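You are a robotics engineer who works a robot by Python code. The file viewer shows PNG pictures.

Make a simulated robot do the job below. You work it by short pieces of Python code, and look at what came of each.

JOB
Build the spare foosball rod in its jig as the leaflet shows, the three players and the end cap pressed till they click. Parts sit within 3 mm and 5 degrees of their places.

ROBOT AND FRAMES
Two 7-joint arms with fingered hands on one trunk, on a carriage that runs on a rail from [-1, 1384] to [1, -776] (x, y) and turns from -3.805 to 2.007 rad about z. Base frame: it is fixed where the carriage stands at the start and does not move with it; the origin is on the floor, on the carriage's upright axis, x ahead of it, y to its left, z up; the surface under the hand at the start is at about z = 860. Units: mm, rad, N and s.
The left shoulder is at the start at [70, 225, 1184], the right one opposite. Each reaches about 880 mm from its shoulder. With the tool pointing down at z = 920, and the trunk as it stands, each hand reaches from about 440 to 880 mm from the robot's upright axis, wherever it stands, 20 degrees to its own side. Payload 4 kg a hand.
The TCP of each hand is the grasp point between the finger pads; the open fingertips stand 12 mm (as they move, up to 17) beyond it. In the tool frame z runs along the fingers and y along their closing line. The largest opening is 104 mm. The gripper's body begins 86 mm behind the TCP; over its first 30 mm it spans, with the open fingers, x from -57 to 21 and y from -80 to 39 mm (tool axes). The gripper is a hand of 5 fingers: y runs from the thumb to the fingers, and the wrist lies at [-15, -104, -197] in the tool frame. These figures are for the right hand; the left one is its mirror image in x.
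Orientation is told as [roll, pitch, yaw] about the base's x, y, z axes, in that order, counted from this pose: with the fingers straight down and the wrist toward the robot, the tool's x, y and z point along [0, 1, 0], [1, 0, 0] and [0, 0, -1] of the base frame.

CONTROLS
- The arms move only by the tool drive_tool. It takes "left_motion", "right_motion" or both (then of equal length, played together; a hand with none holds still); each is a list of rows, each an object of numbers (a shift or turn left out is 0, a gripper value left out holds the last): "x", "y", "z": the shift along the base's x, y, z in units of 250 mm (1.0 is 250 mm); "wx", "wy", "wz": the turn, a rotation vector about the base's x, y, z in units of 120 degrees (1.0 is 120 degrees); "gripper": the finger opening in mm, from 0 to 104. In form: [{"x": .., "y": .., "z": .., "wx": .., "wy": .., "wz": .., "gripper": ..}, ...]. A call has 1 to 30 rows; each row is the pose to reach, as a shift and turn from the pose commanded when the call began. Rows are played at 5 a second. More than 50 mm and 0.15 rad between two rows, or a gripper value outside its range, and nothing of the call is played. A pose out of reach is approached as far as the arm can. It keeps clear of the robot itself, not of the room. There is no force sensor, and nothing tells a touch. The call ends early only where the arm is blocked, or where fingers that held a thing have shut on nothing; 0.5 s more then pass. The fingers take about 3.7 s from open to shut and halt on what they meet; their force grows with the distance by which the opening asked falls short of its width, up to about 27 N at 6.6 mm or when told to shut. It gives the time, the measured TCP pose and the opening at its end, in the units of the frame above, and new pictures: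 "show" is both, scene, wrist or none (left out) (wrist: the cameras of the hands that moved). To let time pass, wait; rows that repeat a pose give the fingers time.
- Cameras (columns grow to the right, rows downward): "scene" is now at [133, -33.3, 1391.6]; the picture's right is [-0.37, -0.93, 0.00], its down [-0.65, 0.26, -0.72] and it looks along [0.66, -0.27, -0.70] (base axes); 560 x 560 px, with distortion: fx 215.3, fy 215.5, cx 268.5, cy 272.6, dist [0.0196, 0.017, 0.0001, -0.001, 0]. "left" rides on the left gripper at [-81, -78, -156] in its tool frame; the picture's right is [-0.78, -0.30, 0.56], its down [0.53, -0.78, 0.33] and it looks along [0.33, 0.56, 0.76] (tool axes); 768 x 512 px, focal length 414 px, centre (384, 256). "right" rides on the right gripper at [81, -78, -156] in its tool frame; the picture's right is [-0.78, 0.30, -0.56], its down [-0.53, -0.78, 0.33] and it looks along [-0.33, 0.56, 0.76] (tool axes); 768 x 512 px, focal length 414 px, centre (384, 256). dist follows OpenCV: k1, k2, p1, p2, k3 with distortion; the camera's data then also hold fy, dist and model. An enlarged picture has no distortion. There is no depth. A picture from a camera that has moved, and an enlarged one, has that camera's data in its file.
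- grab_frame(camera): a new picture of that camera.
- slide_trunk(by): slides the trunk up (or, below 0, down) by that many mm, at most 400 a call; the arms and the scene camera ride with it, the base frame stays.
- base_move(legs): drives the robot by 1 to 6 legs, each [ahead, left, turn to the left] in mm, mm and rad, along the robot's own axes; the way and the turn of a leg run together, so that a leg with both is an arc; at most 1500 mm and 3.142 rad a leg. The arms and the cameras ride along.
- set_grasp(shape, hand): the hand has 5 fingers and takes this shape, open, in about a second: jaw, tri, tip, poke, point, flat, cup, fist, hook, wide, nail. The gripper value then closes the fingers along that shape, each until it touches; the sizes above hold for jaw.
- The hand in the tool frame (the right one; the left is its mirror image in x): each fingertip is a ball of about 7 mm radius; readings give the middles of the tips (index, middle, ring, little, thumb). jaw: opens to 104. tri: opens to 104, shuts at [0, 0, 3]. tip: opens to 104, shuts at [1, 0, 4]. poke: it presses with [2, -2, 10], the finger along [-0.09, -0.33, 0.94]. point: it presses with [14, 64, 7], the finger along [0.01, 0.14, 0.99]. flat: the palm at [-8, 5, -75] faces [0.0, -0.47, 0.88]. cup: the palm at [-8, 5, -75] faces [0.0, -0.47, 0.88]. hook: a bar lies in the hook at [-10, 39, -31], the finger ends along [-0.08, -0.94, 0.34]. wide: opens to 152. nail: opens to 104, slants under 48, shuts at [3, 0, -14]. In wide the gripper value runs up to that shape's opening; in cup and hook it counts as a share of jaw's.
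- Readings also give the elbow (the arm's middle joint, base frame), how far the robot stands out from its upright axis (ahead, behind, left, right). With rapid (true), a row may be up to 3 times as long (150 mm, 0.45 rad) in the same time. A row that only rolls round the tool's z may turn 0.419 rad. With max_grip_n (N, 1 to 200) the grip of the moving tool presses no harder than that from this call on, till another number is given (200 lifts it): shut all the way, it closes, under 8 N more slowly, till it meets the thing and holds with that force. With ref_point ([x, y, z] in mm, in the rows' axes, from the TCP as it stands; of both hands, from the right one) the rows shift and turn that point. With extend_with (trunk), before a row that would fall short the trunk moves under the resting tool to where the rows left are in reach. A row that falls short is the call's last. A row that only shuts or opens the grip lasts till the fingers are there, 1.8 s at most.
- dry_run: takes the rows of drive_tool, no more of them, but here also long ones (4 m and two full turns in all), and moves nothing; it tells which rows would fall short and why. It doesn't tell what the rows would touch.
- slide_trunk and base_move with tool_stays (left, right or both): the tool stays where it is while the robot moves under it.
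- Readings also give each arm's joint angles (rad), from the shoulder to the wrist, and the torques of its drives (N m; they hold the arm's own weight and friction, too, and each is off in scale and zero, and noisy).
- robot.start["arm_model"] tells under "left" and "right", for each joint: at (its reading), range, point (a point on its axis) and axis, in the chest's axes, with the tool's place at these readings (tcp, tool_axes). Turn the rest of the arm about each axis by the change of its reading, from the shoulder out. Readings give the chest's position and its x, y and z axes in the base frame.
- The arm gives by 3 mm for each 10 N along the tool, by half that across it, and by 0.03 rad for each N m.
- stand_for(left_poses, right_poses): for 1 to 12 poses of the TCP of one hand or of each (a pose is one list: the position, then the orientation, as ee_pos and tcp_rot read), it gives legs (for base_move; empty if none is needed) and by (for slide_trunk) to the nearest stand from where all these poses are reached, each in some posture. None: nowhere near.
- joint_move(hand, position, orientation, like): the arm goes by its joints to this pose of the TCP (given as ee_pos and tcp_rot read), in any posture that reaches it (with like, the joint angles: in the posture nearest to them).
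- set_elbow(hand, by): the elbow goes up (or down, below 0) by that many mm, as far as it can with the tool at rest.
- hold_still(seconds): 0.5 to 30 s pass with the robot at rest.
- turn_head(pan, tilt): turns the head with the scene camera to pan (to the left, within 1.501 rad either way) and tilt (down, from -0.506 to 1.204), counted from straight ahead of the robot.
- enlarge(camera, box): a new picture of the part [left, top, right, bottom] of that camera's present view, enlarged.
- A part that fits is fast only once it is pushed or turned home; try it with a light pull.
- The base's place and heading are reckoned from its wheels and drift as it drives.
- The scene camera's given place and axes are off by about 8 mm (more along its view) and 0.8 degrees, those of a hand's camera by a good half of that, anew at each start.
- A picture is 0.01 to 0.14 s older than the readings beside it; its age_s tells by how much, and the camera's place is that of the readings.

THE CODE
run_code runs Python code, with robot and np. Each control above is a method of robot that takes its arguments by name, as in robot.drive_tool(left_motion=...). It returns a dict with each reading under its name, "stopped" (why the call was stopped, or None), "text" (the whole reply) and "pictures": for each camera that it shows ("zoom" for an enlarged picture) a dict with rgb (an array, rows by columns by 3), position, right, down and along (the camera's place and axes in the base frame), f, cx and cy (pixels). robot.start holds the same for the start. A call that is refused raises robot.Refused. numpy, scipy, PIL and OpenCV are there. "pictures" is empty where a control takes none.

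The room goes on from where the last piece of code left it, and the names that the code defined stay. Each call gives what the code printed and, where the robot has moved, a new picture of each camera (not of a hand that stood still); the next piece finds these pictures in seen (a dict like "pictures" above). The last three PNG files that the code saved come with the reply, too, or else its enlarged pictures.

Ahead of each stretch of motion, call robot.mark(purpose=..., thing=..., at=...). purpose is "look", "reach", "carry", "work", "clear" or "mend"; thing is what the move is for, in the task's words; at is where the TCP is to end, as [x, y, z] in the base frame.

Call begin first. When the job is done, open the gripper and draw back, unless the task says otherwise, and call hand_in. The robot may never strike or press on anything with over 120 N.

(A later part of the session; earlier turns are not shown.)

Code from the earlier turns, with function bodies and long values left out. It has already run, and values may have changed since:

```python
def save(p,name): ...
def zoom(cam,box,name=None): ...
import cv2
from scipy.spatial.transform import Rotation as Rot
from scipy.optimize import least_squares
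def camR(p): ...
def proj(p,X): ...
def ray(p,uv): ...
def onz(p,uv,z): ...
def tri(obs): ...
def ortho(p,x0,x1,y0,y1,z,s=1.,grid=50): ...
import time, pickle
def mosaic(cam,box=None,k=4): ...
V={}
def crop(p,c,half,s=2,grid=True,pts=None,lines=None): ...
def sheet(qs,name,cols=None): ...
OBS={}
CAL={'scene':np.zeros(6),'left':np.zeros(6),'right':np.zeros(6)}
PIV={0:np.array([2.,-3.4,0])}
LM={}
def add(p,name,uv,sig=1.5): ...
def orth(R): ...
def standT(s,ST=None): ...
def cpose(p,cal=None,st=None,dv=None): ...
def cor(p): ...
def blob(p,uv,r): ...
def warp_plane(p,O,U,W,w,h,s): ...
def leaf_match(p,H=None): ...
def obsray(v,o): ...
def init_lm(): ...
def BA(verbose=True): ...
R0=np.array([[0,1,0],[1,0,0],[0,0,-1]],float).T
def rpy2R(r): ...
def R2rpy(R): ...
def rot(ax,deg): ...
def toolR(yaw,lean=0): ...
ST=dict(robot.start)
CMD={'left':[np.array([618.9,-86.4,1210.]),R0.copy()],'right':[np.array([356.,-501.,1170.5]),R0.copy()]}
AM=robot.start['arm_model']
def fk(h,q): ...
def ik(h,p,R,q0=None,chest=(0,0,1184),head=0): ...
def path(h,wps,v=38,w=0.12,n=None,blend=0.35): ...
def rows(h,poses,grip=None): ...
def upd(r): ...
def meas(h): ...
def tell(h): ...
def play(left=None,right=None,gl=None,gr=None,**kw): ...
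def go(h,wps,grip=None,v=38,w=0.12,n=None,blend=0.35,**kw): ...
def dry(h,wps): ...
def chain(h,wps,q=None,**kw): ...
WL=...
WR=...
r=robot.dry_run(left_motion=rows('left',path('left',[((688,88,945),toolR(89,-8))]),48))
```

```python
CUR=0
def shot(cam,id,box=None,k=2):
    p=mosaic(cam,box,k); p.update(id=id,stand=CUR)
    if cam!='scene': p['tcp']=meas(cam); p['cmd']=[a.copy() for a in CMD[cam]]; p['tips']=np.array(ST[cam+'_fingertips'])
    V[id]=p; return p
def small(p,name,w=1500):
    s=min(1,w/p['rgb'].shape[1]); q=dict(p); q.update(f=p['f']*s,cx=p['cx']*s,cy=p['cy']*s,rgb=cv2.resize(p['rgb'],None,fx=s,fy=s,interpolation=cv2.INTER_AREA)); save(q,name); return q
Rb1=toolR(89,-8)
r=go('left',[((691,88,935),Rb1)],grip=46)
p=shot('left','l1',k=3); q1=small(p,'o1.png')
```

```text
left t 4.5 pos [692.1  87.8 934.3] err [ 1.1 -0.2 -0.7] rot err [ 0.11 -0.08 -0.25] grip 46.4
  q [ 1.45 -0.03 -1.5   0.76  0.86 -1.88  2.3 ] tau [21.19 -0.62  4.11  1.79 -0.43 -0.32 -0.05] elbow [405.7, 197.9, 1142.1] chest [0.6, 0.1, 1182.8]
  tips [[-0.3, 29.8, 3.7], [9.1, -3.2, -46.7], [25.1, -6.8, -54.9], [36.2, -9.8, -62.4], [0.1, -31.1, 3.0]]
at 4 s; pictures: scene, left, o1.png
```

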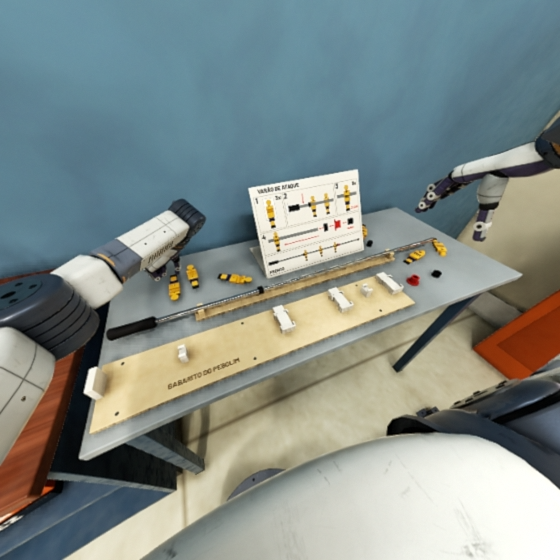

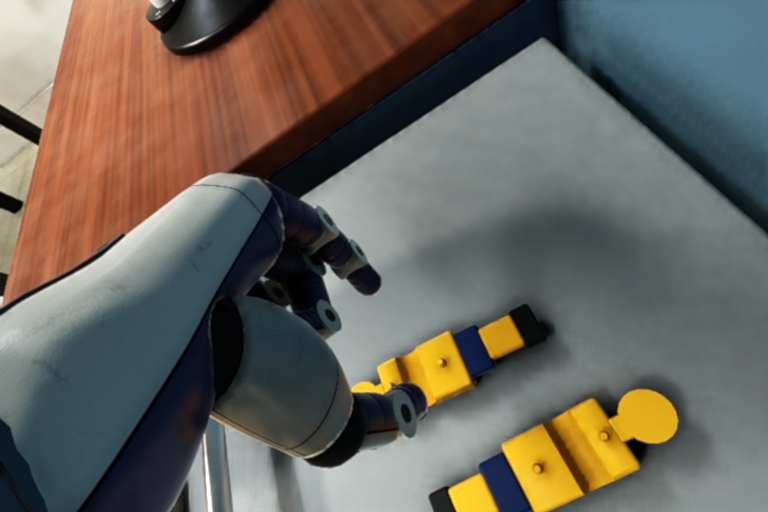

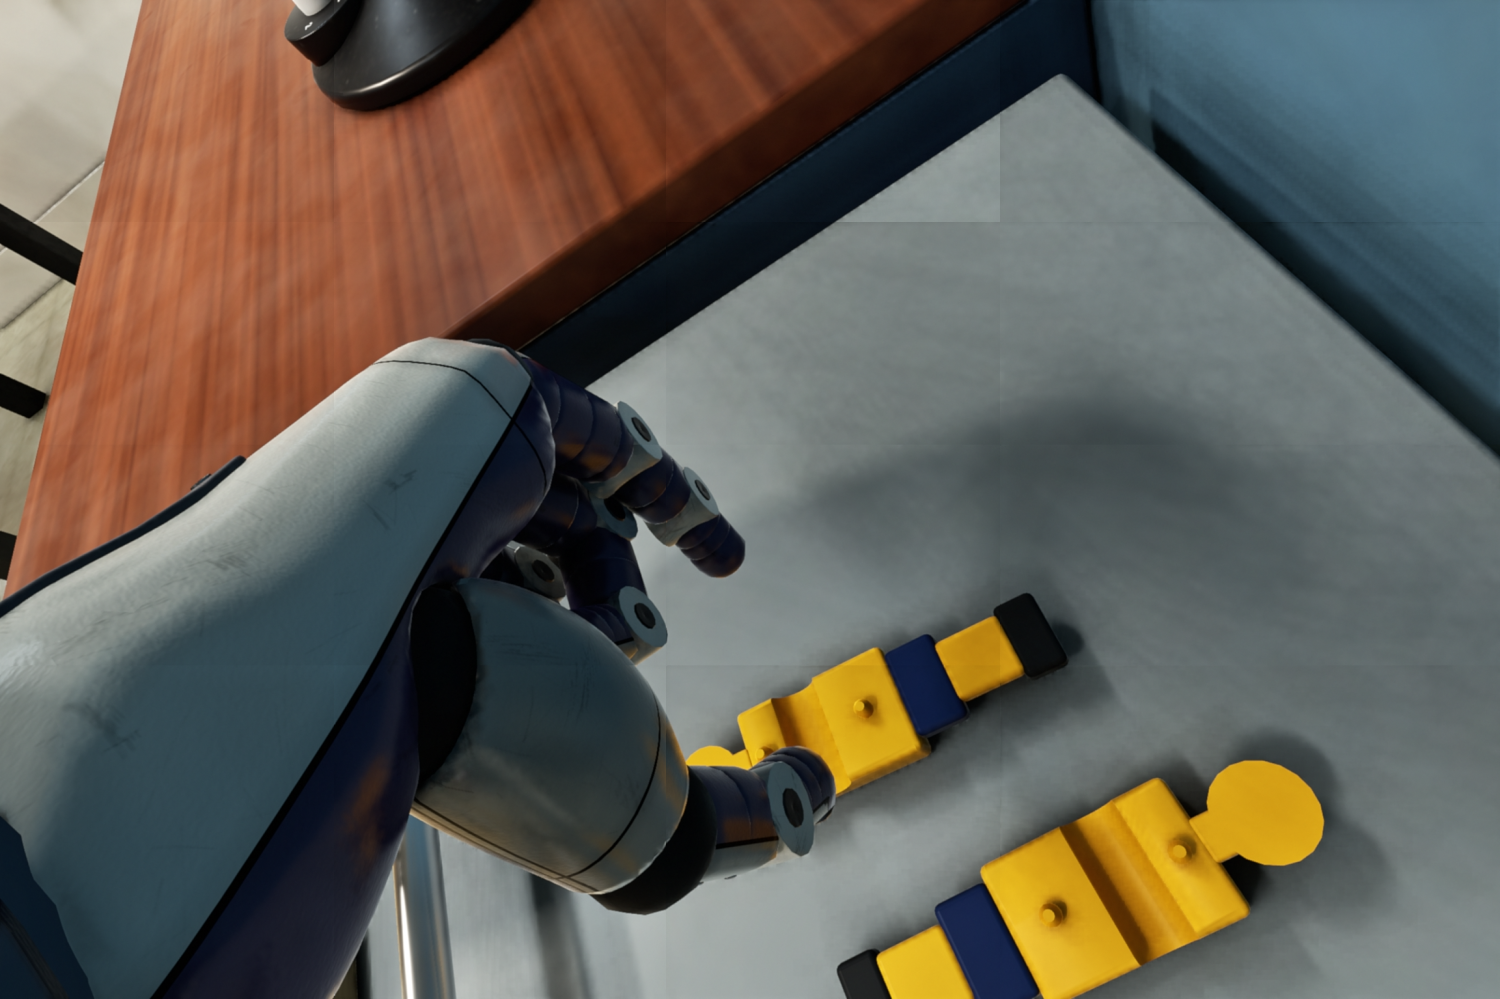

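```python
src=r'''
E3=np.eye(3)
class Mdl:
    def __init__(s): s.S=[]; s.solids=[]
    def put(s,B,T,r,n1,n2,kind,col):
        n=len(B); a=np.empty((n,15)); a[:,0:3]=B; a[:,3:6]=T; a[:,6]=r; a[:,7:10]=n1; a[:,10:13]=n2; a[:,13]=kind; a[:,14]=col; s.S.append(a)
    def box(s,lo,hi,r,n,col,ts=None,nobottom=False):
        lo,hi=np.minimum(lo,hi)*1.,np.maximum(lo,hi)*1.; s.solids.append(('b',lo,hi))
        for a in range(3):
            if n[a]==0: continue
            b,c=(a+1)%3,(a+2)%3; t=ts if (ts is not None and a==0) else (np.arange(n[a])+.5)/n[a]
            for sb in(-1,1):
                for sc in(-1,1):
                    if nobottom and((b==2 and sb<0)or(c==2 and sc<0)): continue
                    B=np.empty((len(t),3)); B[:,a]=lo[a]+r+t*(hi[a]-lo[a]-2*r); B[:,b]=hi[b]-r if sb>0 else lo[b]+r; B[:,c]=hi[c]-r if sc>0 else lo[c]+r
                    s.put(B,E3[a],r,sb*E3[b],sc*E3[c],0,col)
    def line(s,a,b,nrm,n,col):
        a=np.array(a,float);b=np.array(b,float); t=(np.arange(n)+.8)/(n+.6); s.put(a+t[:,None]*(b-a),(b-a)/np.linalg.norm(b-a),0,nrm,nrm,1,col)
    def rim(s,c,R,up,r,n,col,kind=0,a0=0,a1=360):
        t=np.radians(a0+(a1-a0)*(np.arange(n)+.5)/n); rad=np.c_[np.cos(t),np.sin(t),0*t]
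        s.put(np.array(c)+rad*(R-r)-up*r*E3[2],np.c_[-np.sin(t),np.cos(t),0*t],r,up*E3[2],rad if kind==0 else up*E3[2],kind,col)
    def cyl(s,c,R,z0,z1,r,n,m,col):
        s.solids.append(('c',np.array([c[0],c[1],R]),np.array([z0,z1])))
        if m: s.rim([c[0],c[1],z0],R,-1,r,m,col); s.rim([c[0],c[1],z1],R,1,r,m,col)
        if n:
            t=(np.arange(n)+.5)/n; B=np.c_[0*t+c[0],0*t+c[1],z0+r+t*(z1-z0-2*r)]
            s.put(B,E3[2],R,0,0,2,col); s.put(B,-E3[2],R,0,0,2,col)
    def dome(s,c,R,up,n,col):
        t=np.radians(360*(np.arange(n)+.5)/n); s.put(np.tile(c,(n,1)),np.c_[np.cos(t),np.sin(t),0*t],R,up*E3[2],0,3,col)
    def done(s): s.S=np.vstack(s.S); return s
YEL,BLU,BLK,WHT,RED,ANY=range(6)
def half_m(P,sg):
    u0,u1,w,t,us,ws,ts,ul,wl,tl,uf,wf,tf,uh,rh,g,r=P; m=Mdl()
    m.box([u0,-w,0],[u1,w,sg*t],r,(8,8,2),YEL,ts=np.array([.03,.1,.17,.24,.31,.38,.82,.89,.96]))
    m.box([us,-ws,0],[u0,ws,sg*ts],1,(4,0,1),BLU); m.box([ul,-wl,0],[us,wl,sg*tl],1,(5,0,0),YEL); m.box([uf,-wf,0],[ul,wf,sg*tf],1,(3,5,1),BLK)
    m.box([u1,-5,0],[u1+5,5,sg*5],.3,(0,0,0),YEL)
    if sg<0: m.rim([uh,0,0],rh,1,0,24,YEL,a0=-145,a1=145); m.line([g,-13,0],[g,13,0],E3[2],3,YEL); m.line([-g,-13,0],[-g,13,0],E3[2],3,YEL)
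    else: m.rim([uh,0,0],rh,-1,0,24,YEL,a0=-145,a1=145)
    m.dome([uh,0,0],rh,sg,20,YEL)
    return m
def nest_m(P):
    ue,e0,we,wi,wo,ul,uu,s0,s1,ws,uf,wp,h,H=P; m=Mdl(); k=dict(nobottom=True)
    m.box([e0,-wp,-H],[uf,wp,0],.6,(12,6,2),WHT,**k); m.box([ue,-we,-H],[e0,we,h],.6,(1,8,3),WHT,**k)
    for s in(-1,1):
        m.box([e0,s*wi,-H],[ul,s*wo,h],.6,(3,1,3),WHT,**k); m.box([uu,s*wi,-H],[s0,s*wo,h],.6,(2,1,3),WHT,**k); m.box([s0,s*ws,-H],[s1,s*wo,h],.6,(1,3,3),WHT,**k)
    return m
MODELS={'back':(['half'],lambda P:half_m(P,-1)),'nest':(['nest'],nest_m)}
PAR={}; PRI={}; OBJ={}; EO={}
def setp(k,v,sd): PAR[k]=np.array(v,float); PRI[k]=(np.array(v,float),np.ones(len(v))*sd)
_mc={}
def model(t):
    key=(t,)+tuple(np.concatenate([PAR['sh',k] for k in MODELS[t][0]]))
    if key not in _mc:
        if len(_mc)>600: _mc.clear()
        _mc[key]=MODELS[t][1](*[PAR['sh',k] for k in MODELS[t][0]]).done()
    return _mc[key]
def newobj(n,t,pos,R,flat=True,sd=50):
    OBJ[n]=dict(t=t,R=np.array(R)); setp(('ob',n),np.r_[pos,0,0,0],np.r_[np.ones(3)*sd,(0.003 if flat else 20)*np.ones(2),20])
    for k in [k for k in EO if k[1]==n]: del EO[k]
def opose(n):
    v=PAR['ob',n]; return v[:3].copy(),Rot.from_rotvec(np.radians(v[3:])).as_matrix()@OBJ[n]['R']
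def vpose(p):
    c=PAR['cal',p['cam']]+PAR.get(('dv',p['id']),0)
    R=orth(camR(p).T); pos=p['position']+R@c[:3]; R=R@Rot.from_rotvec(c[3:]*1e-3).as_matrix()
    e=PAR['st',p['stand']]; Rz=Rot.from_rotvec([0,0,e[2]*1e-3]).as_matrix(); pv=PIV[p['stand']]
    return Rz@(pos-pv)+pv+[e[0],e[1],0],Rz@R
def cor(p):
    if p.get('corrected'): return p
    pos,R=vpose(p); q=dict(p); q.update(position=pos,right=R[:,0],down=R[:,1],along=R[:,2],corrected=True); return q
def hidden(n,C,X,eps=.35):
    t,R=opose(n); c=(C-t)@R; D=(X-t)@R-c; L=np.linalg.norm(D,axis=1); D=D/L[:,None]; D[np.abs(D)<1e-9]=1e-9; h=np.zeros(len(X),bool)
    for k,a,b in model(OBJ[n]['t']).solids:
        if k=='b':
            e=np.minimum(eps*1.5,(b-a)/4); t0=(a+e-c)/D; t1=(b-e-c)/D; tn=np.minimum(t0,t1).max(1); tf=np.maximum(t0,t1).min(1)
        else:
            o=c[:2]-a[:2]; A=(D[:,:2]**2).sum(1); Bq=D[:,:2]@o; Cq=o@o-(a[2]-2.5*eps)**2; ds=Bq*Bq-A*Cq; sq=np.sqrt(np.maximum(ds,0))
            z0=(b[0]+2.5*eps-c[2])/D[:,2]; z1=(b[1]-2.5*eps-c[2])/D[:,2]; tn=np.maximum((-Bq-sq)/A,np.minimum(z0,z1)); tf=np.minimum((-Bq+sq)/A,np.maximum(z0,z1))
        h|=(tf>tn+1e-6)&(tn<L-.3)
    return h
def samples(n,p,others=()):
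    C,Rc=vpose(p); t,R=opose(n); S=model(OBJ[n]['t']).S; c=(C-t)@R
    d=S[:,:3]-c; L=np.linalg.norm(d,axis=1); d/=L[:,None]; kind=S[:,13]; T=S[:,3:6].copy()
    k3=kind==3
    if k3.any():
        e1=np.cross(d[k3],[.3,.5,.8]); e1/=np.linalg.norm(e1,axis=1)[:,None]; T[k3]=T[k3,:1]*e1+T[k3,1:2]*np.cross(d[k3],e1)
    m=np.cross(T,d); m/=np.linalg.norm(m,axis=1)[:,None]+1e-12
    a=(S[:,7:10]*d).sum(1); b=(S[:,10:13]*d).sum(1); sg=np.sign((m*(S[:,7:10]+S[:,10:13])).sum(1)); m[kind==0]*=sg[kind==0,None]
    ok=np.where(kind==0,a*b<0,np.where(kind==1,a<-.05,np.where(kind==3,(m*S[:,7:10]).sum(1)>0.02,True)))
    X=(S[:,:3]+S[:,6:7]*m)@R.T+t; ok&=~hidden(n,C,X)
    for o in others:
        if o!=n: ok&=~hidden(o,C,X,-.3)
    ok&=(X-C)@Rc[:,2]>20
    q=cor(p); uv=proj(q,X); tv=proj(q,X+.1*T@R.T)-uv; tv/=np.linalg.norm(tv,axis=1)[:,None]+1e-12
    H,W=p['rgb'].shape[:2]; ok&=(uv[:,0]>8)&(uv[:,1]>8)&(uv[:,0]<W-8)&(uv[:,1]<H-8)
    i=np.nonzero(ok)[0]; return i,m[i],uv[i],tv[i],S[i,14],p['f']/((X[i]-C)@Rc[:,2])
def iscol(c,k):
    r,g,b=c[...,0],c[...,1],c[...,2]
    return [(r>70)&(b<.36*r)&(g>.42*r),(b>1.35*r)&(b>1.15*g),c.max(-1)<62,(r>100)&(b>.76*r),(r>60)&(g<.42*r),r>-1][int(k)]
def search(n,p,rng,others=()):
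    i,m,uv,tv,col,sc=samples(n,p,others); out=[]
    if ('dv',p['id']) not in PAR: setp(('dv',p['id']),np.zeros(6),DVSD)
    for j in range(len(i)):
        nv=np.array([-tv[j,1],tv[j,0]]); R=int(max(3,rng*sc[j])); s=np.arange(-R-5,R+6.); hw=max(1.5,.7*sc[j])
        G=(uv[j]-.5+s[:,None,None]*nv+np.linspace(-hw,hw,5)[None,:,None]*tv[j]).astype(np.float32)
        if 'mask' in p and cv2.remap(p['mask'],G[...,0],G[...,1],cv2.INTER_NEAREST)[R+3:R+8].any(): continue
        a=cv2.remap(p['rgb'],G[...,0],G[...,1],cv2.INTER_LINEAR).astype(float).mean(1)
        g=np.zeros(len(s)); g[2:-2]=np.linalg.norm(a[3:-1]-a[1:-3]+.5*(a[4:]-a[:-4]),axis=1)
        k=np.arange(5,len(s)-5); c=iscol(a,col[j]); k=k[(g[k]>=g[k-1])&(g[k]>=g[k+1])&(g[k]>14)&(c[k-4]|c[k+4])]
        if not len(k): continue
        k=k[np.argmax(g[k]**.7*np.exp(-.5*(s[k]/(.6*R))**2))]; dd=.5*(g[k-1]-g[k+1])/(g[k-1]-2*g[k]+g[k+1]-1e-9)
        o=uv[j]+(s[k]+dd)*nv; out.append(np.r_[i[j],m[j],(o[0]-p['cx'])/p['f'],(o[1]-p['cy'])/p['f'],nv,np.hypot(.7,.17*sc[j])/p['f']])
    if len(out)>3: EO[p['id'],n]=np.array(out)
    else: EO.pop((p['id'],n),None)
def eres(v,n):
    o=EO[v,n]; C,Rc=vpose(V[v]); t,R=opose(n); S=model(OBJ[n]['t']).S[o[:,0].astype(int)]
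    Y=((S[:,:3]+S[:,6:7]*o[:,1:4])@R.T+t-C)@Rc; return ((Y[:,:2]/Y[:,2:]-o[:,4:6])*o[:,6:8]).sum(1)/o[:,8]
def vkeys(v): return [('cal',V[v]['cam']),('dv',v),('st',V[v]['stand'])]
EXTRA={}
DVSD=np.array([.45,.45,.45,1.5,1.5,1.5])
def blocks():
    B=[]
    for (v,n) in EO: B.append((vkeys(v)+[('ob',n)]+[('sh',k) for k in MODELS[OBJ[n]['t']][0]],(lambda v=v,n=n:eres(v,n)),True))
    byv={}
    for (v,n),o in OBS.items():
        if ('lm',n) in PAR: byv.setdefault(v,[]).append((n,o))
    for v,l in byv.items():
        if ('dv',v) not in PAR: setp(('dv',v),np.zeros(6),DVSD)
        O=np.array([o for _,o in l])
        def f(v=v,l=l,O=O):
            C,Rc=vpose(V[v]); Y=(np.array([PAR['lm',n] for n,_ in l])-C)@Rc; return ((Y[:,:2]/Y[:,2:]-O[:,:2])/O[:,2:]).ravel()
        B.append((vkeys(v)+[('lm',n) for n,_ in l],f,True))
    return B+[(k,f,False) for k,f in EXTRA.values()]
SD={}
def solve(free=None,its=4):
    keys=[k for k in PAR if free is None or (free(k) if callable(free) else k in free)]; off={};N=0
    for k in keys: off[k]=N;N+=len(PAR[k])
    B=[b for b in blocks() if any(k in off for k in b[0])]
    for it in range(its):
        H=np.zeros((N,N)); g=np.zeros(N)
        for k in keys:
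            i=np.arange(off[k],off[k]+len(PAR[k])); H[i,i]+=1/PRI[k][1]**2; g[i]+=(PAR[k]-PRI[k][0])/PRI[k][1]**2
        for ks,f,rob in B:
            e=f(); w=1/(1+(e/1.5)**2) if rob else np.ones(len(e)); J=[];I=[]
            if rob and it==0: w=1/(1+(e/max(1.5,2*np.median(np.abs(e))))**2)
            for k in dict.fromkeys(ks):
                if k not in off: continue
                for j in range(len(PAR[k])):
                    x=PAR[k][j]; PAR[k][j]=x+1e-3; J.append((f()-e)/1e-3); PAR[k][j]=x; I.append(off[k]+j)
            J=np.array(J); H[np.ix_(I,I)]+=(J*w)@J.T; g[I]+=(J*w)@e
        dx=np.linalg.solve(H,-g)
        for k in keys: PAR[k]+=dx[off[k]:off[k]+len(PAR[k])]
        if np.abs(dx).max()<.01: break
    sd=np.sqrt(np.diag(np.linalg.inv(H)))
    for k in keys: SD[k]=sd[off[k]:off[k]+len(PAR[k])]
def fit(pairs,rngs=(3,1.5,.8),free=None,others=()):
    for rg in rngs:
        for v,n in pairs: search(n,V[v],rg,others)
        solve(free if free!='obj' else [('ob',n) for _,n in pairs])
    print(' '.join('%s/%s:%d,%.2f'%(v,n,len(EO[v,n]),np.median(np.abs(eres(v,n)))) if (v,n) in EO else '%s/%s:none'%(v,n) for v,n in pairs))
def odesc(n):
    t,R=opose(n); print(n,t,'rpy',Rot.from_matrix(R).as_euler('xyz',degrees=True),'+-',SD.get(('ob',n)))
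def view(v,ns,c=None,mm=70,px=700,asp=1.,pts=()):
    p=V[v]; q=cor(p); c=np.array(c if c is not None else opose(ns[0])[0]+opose(ns[0])[1]@model(OBJ[ns[0]]['t']).S[:,:3].mean(0),float)
    h=mm*p['f']/((c-q['position'])@q['along']); uc=proj(q,c); s=px/2/h; o=crop(p,uc,(h,h*asp),s); o.pop('mask',None); im=o['rgb']
    for n in ns:
        i,m,uv,tv,col,sc=samples(n,p,ns); uv=(uv-[p['cx'],p['cy']])*s+[o['cx'],o['cy']]-.5
        for a,t in zip(uv,tv): cv2.line(im,tuple(((a-3*t)*16).astype(int).tolist()),tuple(((a+3*t)*16).astype(int).tolist()),(0,255,0) if OBJ[n]['t'] in('bush','nest','fork') else (255,0,255),1,cv2.LINE_AA,4)
    for X in pts:
        a=proj(cor(o),X[:3])-.5; r=(X[3] if len(X)>3 else .5)*o['f']/((X[:3]-q['position'])@q['along']); cv2.circle(im,tuple((a*16).astype(int).tolist()),int(r*16),(0,255,255),1,cv2.LINE_AA,4)
    return o
'''
exec(src)
for c in CAL:
    setp(('cal',c),np.zeros(6),np.array([5,5,12,9,9,9.])*(1 if c=='scene' else .6)); PAR['cal',c]=CAL[c]*[1,1,1,1e3,1e3,1e3]
setp(('st',0),np.zeros(3),1e-3)
for n in LM: setp(('lm',n),LM[n],100)
setp(('z','board'),[869.3],20); setp(('z','table'),[859],20)
for n in LM:
    if n.startswith('sc'): EXTRA['z',n]=([('lm',n),('z','board')],lambda n=n:(PAR['lm',n][2:]-PAR['z','board'])/.1)
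setp(('sh','half'),[-30,20,15.6,13,-45,12.5,7,-64,9,5,-75,10.5,7,34.5,11.2,7,1.5],np.r_[np.ones(16)*2,.4])
setp(('sh','nest'),[-35,-31,20,16.8,21,-20,14,21,24,10,46,15,5,17.5],1.)
EXTRA['nestc']=([('sh','nest'),('sh','half')],lambda:np.array([PAR['sh','nest'][1]+PAR['sh','nest'][7]-PAR['sh','half'][0]-PAR['sh','half'][1]])/.02)
def ontable(n,h): EXTRA['z',n]=([('ob',n),('z','table'),('sh','half')],lambda:(PAR['ob',n][2:3]-PAR['z','table']-h())/.05)
for n,(x,y,a) in dict(b1=(678.7,88,179),b2=(738.7,24.7,3),b3=(651,-123.7,-121)).items():
    newobj(n,'back',[x,y,871.3],rot('z',a)); ontable(n,lambda:PAR['sh','half'][3])
for n,y in dict(n1=-187,n2=-386.3,n3=-585.5).items():
    newobj(n,'nest',[433,y,887],E3); EXTRA['z',n]=([('ob',n),('z','board'),('sh','nest')],lambda n=n:(PAR['ob',n][2:3]-PAR['z','board']-PAR['sh','nest'][13])/.05)
_=sheet([view('l1',['b1'],px=500),view('l1',['b2'],px=500),view('s0',['b2','b1'],px=500,mm=90),view('s0',['n1'],px=500),view('s0',['n3'],px=500),view('r0',['n3'],px=500)],'o1.png',3)
```

```text
at 4 s; pictures: o1.png
```

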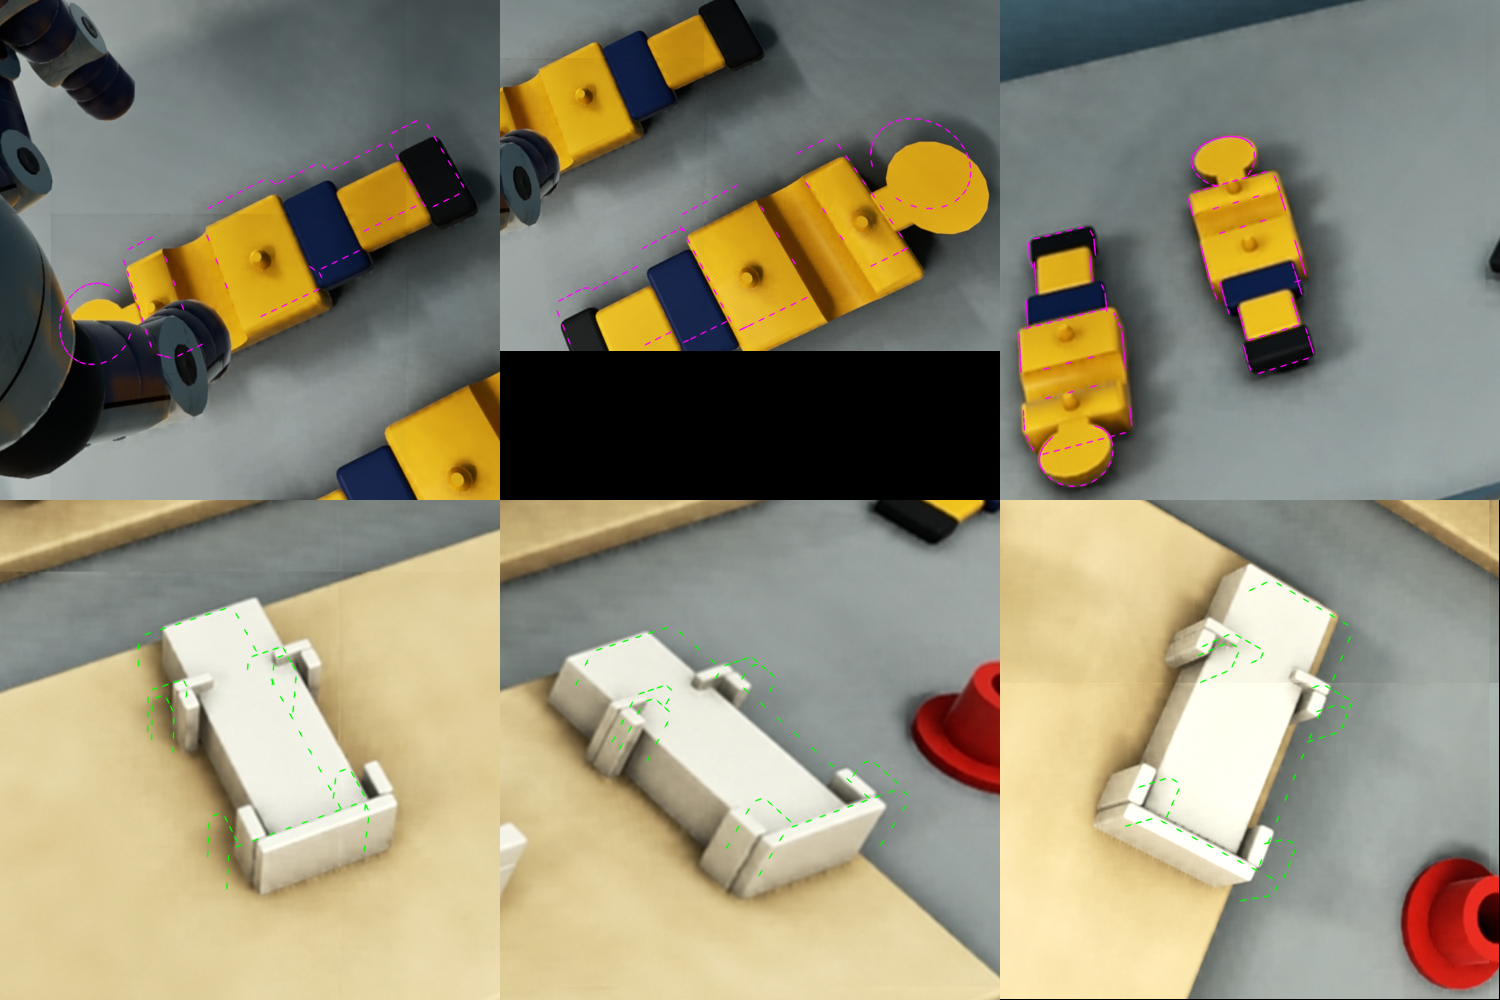

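```python
PAR['ob','n1'][1]=-196; PAR['ob','n3'][1]=-577
def pick(name,p,uv,sig=2):
    add(p,name,uv,sig)
def objpt(key,n,X,p,uv,sig=2):
    """a hand-picked picture point of a known point X of object n"""
    d=camR(p)@ray(p,uv); o=d[:2]/d[2]; v=p['id']; s=sig/p['f']; X=np.array(X,float)
    if ('dv',v) not in PAR: setp(('dv',v),np.zeros(6),DVSD)
    def f():
        C,Rc=vpose(V[v]); t,R=opose(n); Y=(R@X+t-C)@Rc; return (Y[:2]/Y[2]-o)/s
    EXTRA['pt',key]=(vkeys(v)+[('ob',n)],f)
def nopts():
    for k in [k for k in EXTRA if k[0]=='pt']: del EXTRA[k]
t=time.time()
pairs=[(v,n) for v in('s0','l0') for n in('b1','b2','b3')]+[('s0','n1'),('s0','n2'),('s0','n3'),('r0','n2'),('r0','n3'),('r0','b3')]
fit(pairs,(3,2),'obj')
objpt(1,'b2',[34.5,0,0],q1,(1265,812),.5); objpt(2,'b1',[-64,0,0],q1,(1009,645),1); objpt(3,'b2',[-45,0,0],q1,(958,960),2)
solve(); nopts()
pairs+=[('l1','b1'),('l1','b2')]
fit(pairs,(2.5,1.5,.8,.6)); print(time.time()-t)
def report(objs=None):
    for k in PAR:
        if k[0] in('cal','z','sh','st'): print(k,PAR[k],'+-',SD.get(k) if k[0]!='sh' else '')
    for n in (OBJ if objs is None else objs): odesc(n)
report(); print({k[1]:PAR[k] for k in PAR if k[0]=='dv'})
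def tipsW(v):
    p,R=V[v]['tcp']; return [np.r_[p+R@V[v]['tips'][i],7] for i in(0,4)]
_=sheet([view('l1',['b1'],px=500,pts=tipsW('l1')),view('l1',['b2'],px=500),view('s0',['b2','b1'],px=500,mm=90),view('s0',['n1'],px=500),view('s0',['n3'],px=500),view('r0',['n3'],px=500)],'o1.png',3)
```

```text
s0/b1:85,0.61 s0/b2:91,0.75 s0/b3:92,0.75 l0/b1:79,0.71 l0/b2:97,0.41 l0/b3:92,0.97 s0/n1:68,0.51 s0/n2:66,0.81 s0/n3:68,0.70 r0/n2:78,0.55 r0/n3:72,0.45 r0/b3:24,1.16
s0/b1:86,0.32 s0/b2:93,0.19 s0/b3:91,0.30 l0/b1:79,0.27 l0/b2:97,0.19 l0/b3:93,0.23 s0/n1:68,0.19 s0/n2:66,0.12 s0/n3:68,0.16 r0/n2:80,0.29 r0/n3:70,0.23 r0/b3:25,0.57 l1/b1:71,0.20 l1/b2:78,0.29
1.6825547218322754
('cal', 'scene') [ -1.59   0.37 -12.79  13.74  -4.18  -3.05] +- [1.61 2.05 2.43 1.96 2.78 2.63]
('cal', 'left') [ 1.14 -0.95  2.14 -2.28  5.78  1.43] +- [1.45 1.11 2.5  2.38 1.87 2.75]
('cal', 'right') [-0.7  -3.78  4.75  1.22  9.11 -0.08] +- [1.9  1.46 2.73 2.6  2.02 2.72]
('st', 0) [-0.  0.  0.] +- [0. 0. 0.]
('z', 'board') [871.87] +- [2.91]
('z', 'table') [860.08] +- [2.9]
('sh', 'half') [-30.01  20.15  16.06  12.28 -44.6   12.67   5.91 -63.69   8.91   4.3  -74.89  10.75   6.34  34.19  11.09   7.21   1.79] +- 
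('sh', 'nest') [-35.01 -30.99  19.96  16.73  21.06 -20.18  14.27  21.13  23.86   9.74  46.05  14.92   4.28  17.8 ] +- 
b1 [680.02  84.2  872.38] rpy [ -0.    -0.   178.43] +- [0.74 0.84 2.89 0.   0.   0.19]
b2 [739.58  20.79 872.36] rpy [-0.   -0.    2.55] +- [0.81 0.92 2.89 0.   0.   0.19]
b3 [ 653.09 -126.41  872.35] rpy [  -0.     -0.   -121.67] +- [0.87 0.82 2.89 0.   0.   0.19]
n1 [ 435.02 -196.4   889.67] rpy [-0.   -0.    0.19] +- [1.01 0.89 2.89 0.   0.   0.23]
n2 [ 435.75 -387.09  889.66] rpy [-0.   0.   0.3] +- [1.5  1.11 2.89 0.   0.   0.19]
n3 [ 436.46 -577.83  889.67] rpy [-0.   -0.    0.34] +- [2.05 1.44 2.89 0.   0.   0.2 ]
{'s0': array([-0.01,  0.  , -0.02,  0.38, -0.12, -0.08]), 'l0': array([ 0.03, -0.07, -0.11,  0.32,  0.74,  1.31]), 'r0': array([-0.02, -0.09,  0.02,  0.09,  0.7 , -0.01]), 'l1': array([-0.  ,  0.05,  0.12, -0.49, -0.29, -1.2 ])}
at 4 s; pictures: o1.png
```

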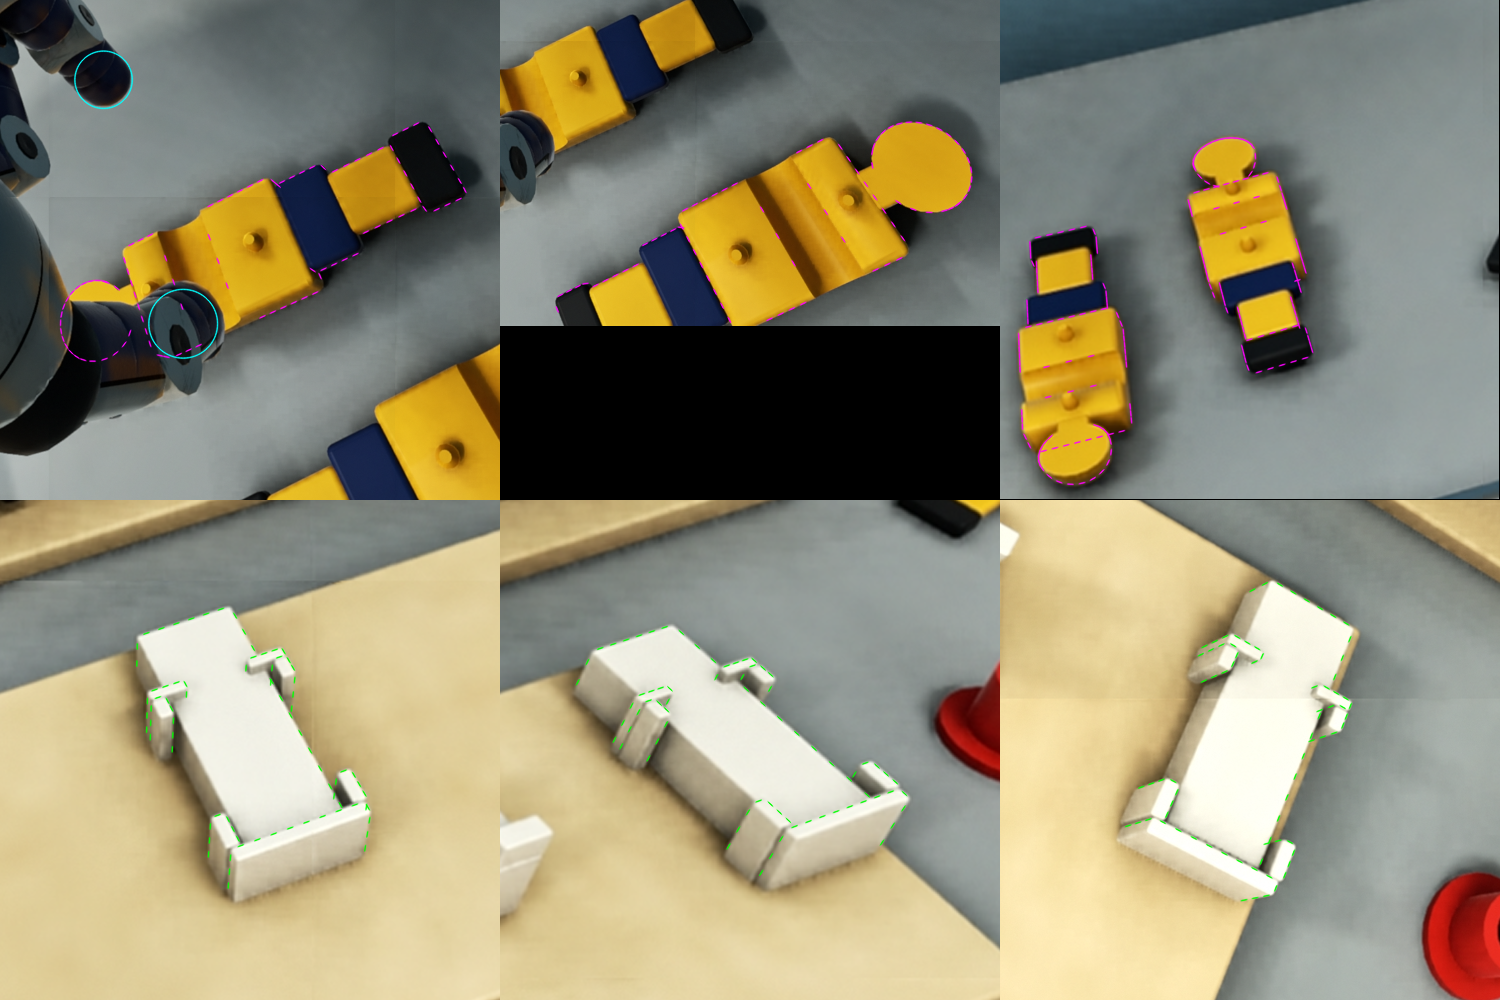

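```python
def nowcam(cam):
    p=robot.grab_frame(camera=cam)['pictures'][cam]; p.update(cam=cam,id='now',stand=CUR); return p
def shot_at(cam,id,pts,k=6,pad=6):
    p=cor(nowcam(cam)); uv=proj(p,np.array(pts,float)); H,W=p['rgb'].shape[:2]
    lo=uv.min(0)-pad; hi=uv.max(0)+pad; c=(lo+hi)/2; half=np.maximum((hi-lo)/2,np.array([W,H])/k/2-2); lo=np.clip(c-half,0,[W-W/k,H-H/k]); hi=np.minimum(c+half,[W,H])
    return shot(cam,id,[lo[0],lo[1],hi[0],hi[1]],k)
def screws(v):
    p=V[v]; q=cor(p); H,W=p['rgb'].shape[:2]
    for n in [k[1] for k in PAR if k[0]=='lm' and k[1].startswith('sc')]:
        X=PAR['lm',n]; z=(X-q['position'])@q['along']
        if z<30: continue
        uv=proj(q,X); r=11*p['f']/z
        if not(r<uv[0]<W-r and r<uv[1]<H-r): continue
        t=np.linspace(0,6.28,20); ex=np.array(cv2.fitEllipse(proj(q,X+3.5*np.c_[np.cos(t),np.sin(t),0*t]).astype(np.float32))[1])
        try: c,ax=blob(p,uv,r)
        except Exception: continue
        if np.abs(np.array(ax)/ex-1).max()<.17: add(p,n,c,max(.5,.1*p['f']/z)); print(v,n,'off mm',(c-uv)*z/p['f'],np.array(ax)/ex)
shot_at('scene','s1',[(780,130,990),(620,-170,860),(350,260,860),(560,270,920)]); screws('s1')
pr,Rr=np.array(robot.start['right_ee_pos']),R0; tr=[np.r_[pr+Rr@np.array(robot.start['right_fingertips'][i]),7] for i in range(5)]
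pl=np.array(robot.start['left_ee_pos']); tl=[np.r_[pl+R0@np.array(robot.start['left_fingertips'][i]),7] for i in range(5)]
tw=tipsW('l1')
T1=sheet([view('l1',[],tw[0][:3],20,500,pts=tw),view('s1',[],tw[0][:3],20,500,pts=tw),view('s1',[],tw[1][:3],20,500,pts=tw),view('r0',[],tr[0][:3],20,500,pts=tr[:1]),view('s0',[],tr[0][:3],20,500,pts=tr[:1]),view('s0',[],tl[1][:3],35,500,pts=tl)],'o1.png',3)
```

```text
s1 sc1f off mm [0.12 0.19] [1.09 1.03]
s1 sc1n off mm [0.04 0.18] [1.08 1.04]
s1 sc2f off mm [0.19 0.29] [1.07 1.03]
s1 sc2n off mm [0.12 0.29] [1.05 1.05]
at 4 s; pictures: o1.png
```

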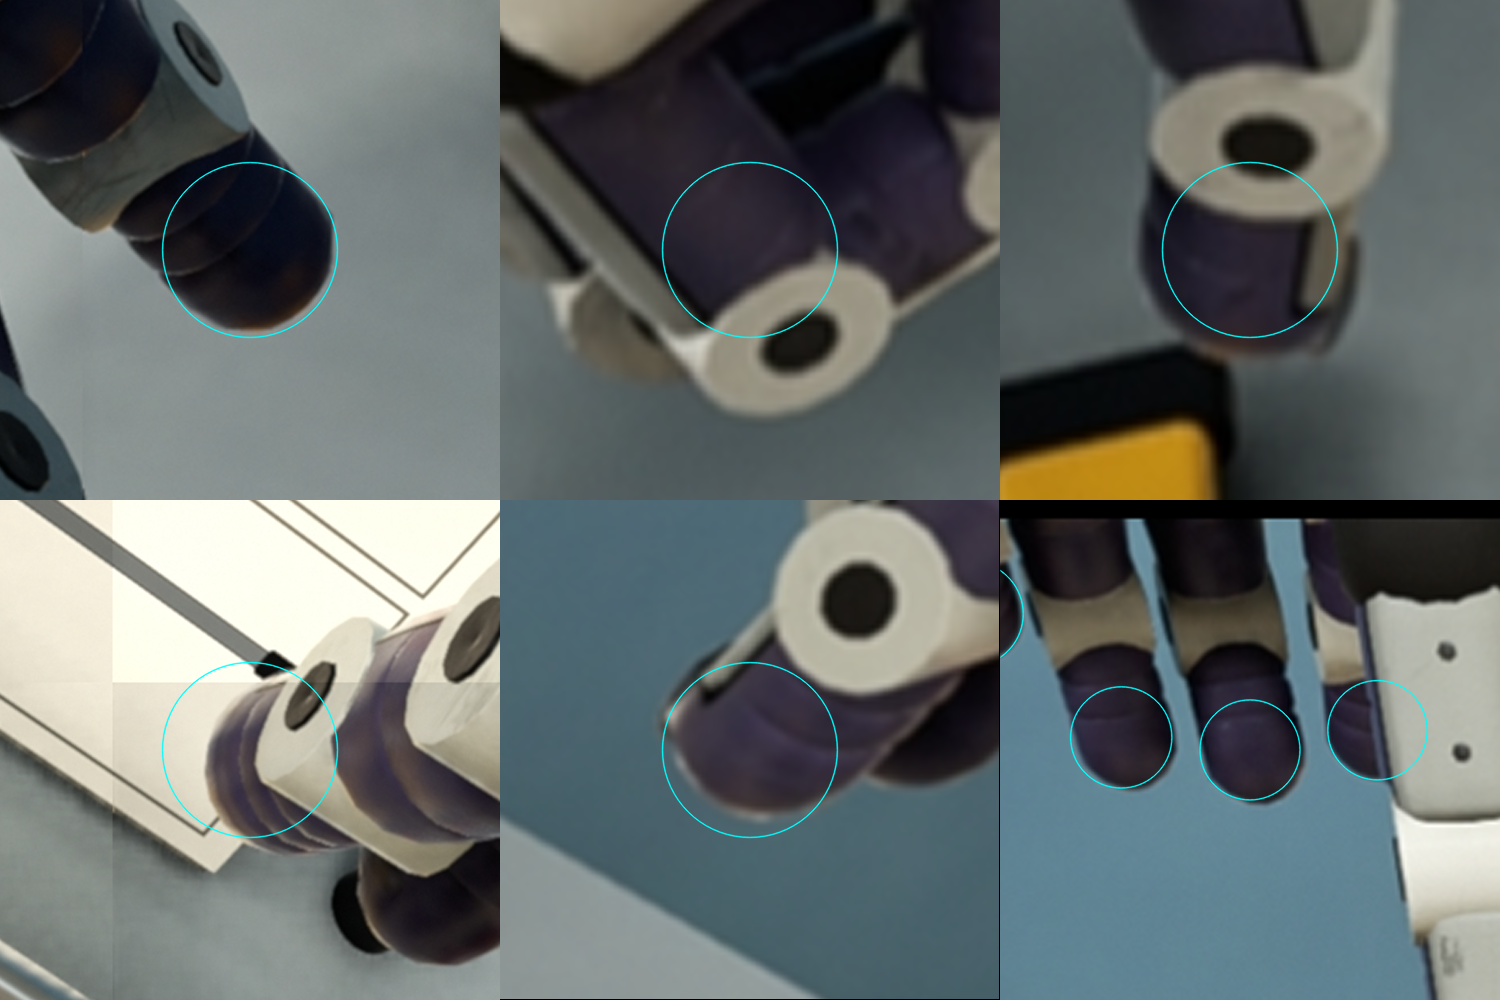

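```python
def known(key,X,p,uv,sig=.7):
    d=camR(p)@ray(p,uv); o=d[:2]/d[2]; v=p['id']; X=np.array(X[:3],float)
    if ('dv',v) not in PAR: setp(('dv',v),np.zeros(6),DVSD)
    def f():
        C,Rc=vpose(V[v]); Y=(X-C)@Rc; return (Y[:2]-o*Y[2])/sig
    EXTRA['kn',key]=(vkeys(v),f)
known(1,tw[0],T1[0],(249,246)); known(2,tw[1],T1[2],(1248,253)); known(3,tr[0],T1[3],(291,767)); known(4,tr[0],T1[4],(760,730),.9); known(5,tl[1],T1[5],(1253,753))
fit([('s1','b1'),('s1','b2'),('s1','b3')],(1,)); report()
```

```text
s1/b1:88,0.27 s1/b2:93,0.23 s1/b3:92,0.35
('cal', 'scene') [ -4.     0.73 -11.86  13.99  -1.92  -1.14] +- [1.19 0.83 0.75 1.51 1.91 1.51]
('cal', 'left') [ 0.79 -0.3   2.61 -1.    6.92  3.91] +- [0.59 0.64 0.57 1.83 1.69 1.88]
('cal', 'right') [-3.35 -4.86  4.03 -0.81 10.31  1.99] +- [0.83 0.79 1.04 2.24 1.76 1.79]
('st', 0) [0. 0. 0.] +- [0. 0. 0.]
('z', 'board') [872.71] +- [0.78]
('z', 'table') [860.83] +- [0.68]
('sh', 'half') [-29.9   20.07  15.99  12.18 -44.41  12.64   5.94 -63.5    8.89   4.19 -74.63  10.71   6.3   34.09  11.06   7.19   1.74] +- 
('sh', 'nest') [-34.91 -30.89  19.9   16.68  20.99 -20.12  14.21  21.05  23.78   9.71  45.9   14.87   4.27  17.74] +- 
b1 [679.86  84.1  873.03] rpy [ -0.    -0.   178.24] +- [0.46 0.41 0.66 0.   0.   0.11]
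b2 [739.02  20.68 873.  ] rpy [-0.   -0.    2.37] +- [0.51 0.41 0.66 0.   0.   0.11]
b3 [ 652.39 -125.81  873.  ] rpy [  -0.     -0.   -121.81] +- [0.52 0.33 0.66 0.   0.   0.1 ]
n1 [ 434.72 -194.86  890.45] rpy [-0.   -0.    0.01] +- [0.53 0.51 0.7  0.   0.   0.18]
n2 [ 434.89 -384.95  890.44] rpy [-0.    0.    0.11] +- [0.73 0.58 0.69 0.   0.   0.12]
n3 [ 435.01 -575.09  890.45] rpy [-0.   -0.    0.15] +- [1.   0.73 0.7  0.   0.   0.13]
at 4 s; pictures: none, as the robot has not moved
```

```python
def grasp_pose(n,R,u=-11.5,h=8.5):
    t,Ro=opose(n); c=t+Ro@[u,0,0]; c[2]=PAR['z','table'][0]+h; return c-R@[0,0,3.4]
Rb1=toolR(88.2,-8); g=grasp_pose('b1',Rb1); print(g)
robot.mark(purpose='reach',thing='back half of the first player',at=g.tolist())
r=go('left',[(g+[-.4,0,25],Rb1),(g+[-.4,0,.4],Rb1)],v=20)
p=shot_at('left','l2',[opose('b1')[0]+[-50,0,0],opose('b1')[0]+[80,0,0]],k=2)
setp(('dv','l2'),np.zeros(6),DVSD); fit([('l2','b1')],(2.5,1,.6)); report(['b1']); print(PAR['dv','l2'])
_=sheet([view('l2',['b1'],px=900,asp=.7,pts=tipsW('l2'))],'o1.png')
```

```text
[690.88  83.76 872.69]
left t 6.2 pos [691.3  84.1 874.4] err [0.82 0.34 1.31] rot err [-0.   -0.14  0.04] grip 46.4
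  q [ 1.35 -0.07 -1.51  0.68  0.81 -1.78  2.31] tau [21.17 -1.18  3.51  1.57 -0.43 -0.29  0.  ] elbow [401.5, 184.1, 1109.4] chest [0.6, 0.1, 1182.7]
  tips [[-0.3, 29.8, 3.7], [9.1, -3.2, -46.7], [25.1, -6.8, -54.9], [36.2, -9.8, -62.4], [0.1, -31.1, 3.0]]
l2/b1:41,0.39
('cal', 'scene') [ -4.47   0.65 -11.6   14.08  -1.36  -0.8 ] +- [1.18 0.83 0.73 1.51 1.89 1.51]
('cal', 'left') [ 0.47 -0.58  3.03 -0.91  7.31  4.27] +- [0.57 0.57 0.55 1.8  1.67 1.84]
('cal', 'right') [-3.41 -5.08  4.06 -1.16 10.45  2.29] +- [0.82 0.78 1.04 2.23 1.76 1.79]
('st', 0) [-0.  0.  0.] +- [0. 0. 0.]
('z', 'board') [872.68] +- [0.76]
('z', 'table') [860.83] +- [0.66]
('sh', 'half') [-29.92  20.05  15.99  12.19 -44.49  12.62   5.96 -63.46   8.89   4.22 -74.65  10.7    6.25  34.08  11.06   7.19   1.75] +- 
('sh', 'nest') [-34.92 -30.9   19.9   16.68  21.   -20.13  14.2   21.04  23.77   9.71  45.88  14.87   4.27  17.74] +- 
b1 [680.21  83.97 873.03] rpy [ -0.   -0.  178.2] +- [0.43 0.4  0.64 0.   0.   0.11]
[-0.5  -0.13  0.63  0.49 -1.08 -0.1 ]
at 6 s; pictures: scene, left, o1.png
```

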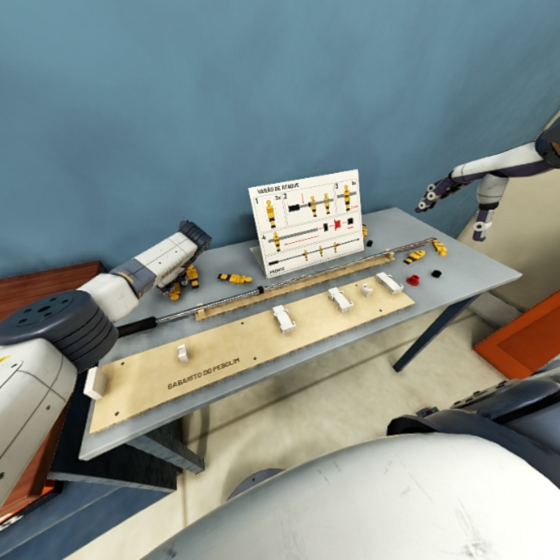

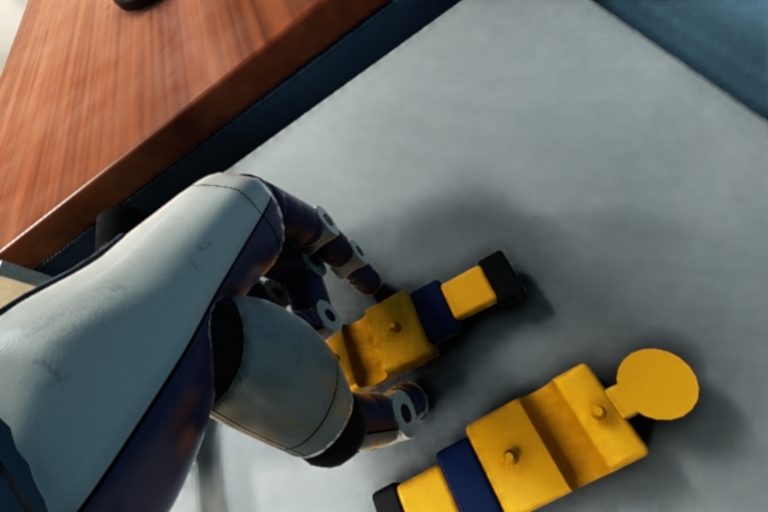

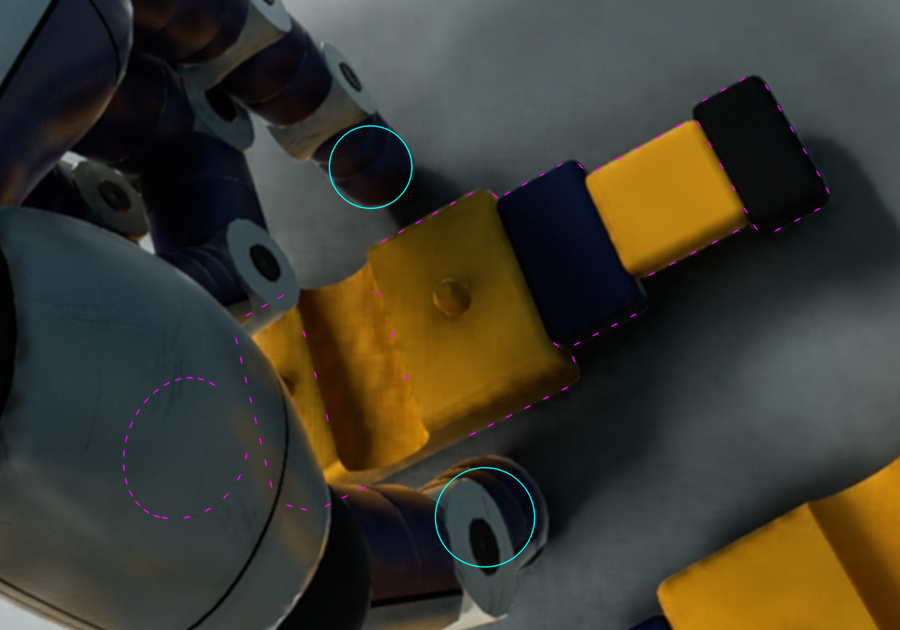

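```python
def grip(h,w,d=(0,0,0),n=1,**kw):
    ps=[(CMD[h][0]+np.array(d,float),CMD[h][1])]*n
    return play(**{h:ps,'gl' if h=='left' else 'gr':w},**kw)
r=grip('left',[42,22],d=(0,0,-.9),n=2,max_grip_n=14)
p=shot_at('left','l3',[opose('b1')[0]+[-30,0,0],opose('b1')[0]+[80,0,0]],k=2)
newobj('h1','back',*opose('b1'),flat=False); fit([('l3','h1')],(2.5,1,.6),'obj'); odesc('h1')
_=sheet([view('l3',['h1'],px=900,asp=.7,pts=tipsW('l3'))],'o1.png')
```

```text
left t 8.0 pos [691.4  85.5 871.4] err [ 0.92  1.74 -0.79] rot err [ 0.05 -0.08  0.15] grip 28.5
  q [ 1.35 -0.07 -1.51  0.68  0.81 -1.78  2.31] tau [21.01 -1.34  3.49  1.68 -0.39 -0.34 -0.02] elbow [398.3, 181.6, 1107.2] chest [0.6, 0.1, 1182.7]
  tips [[-1.0, 20.7, 3.9], [8.0, -4.1, -52.2], [24.8, -7.0, -60.5], [35.1, -7.9, -67.0], [-0.2, -20.5, 1.9]]
l3/h1:38,0.12
h1 [680.59  83.59 874.59] rpy [  2.6    0.35 177.07] +- [0.06 0.25 0.3  1.17 0.63 0.34]
at 8 s; pictures: scene, left, o1.png
```

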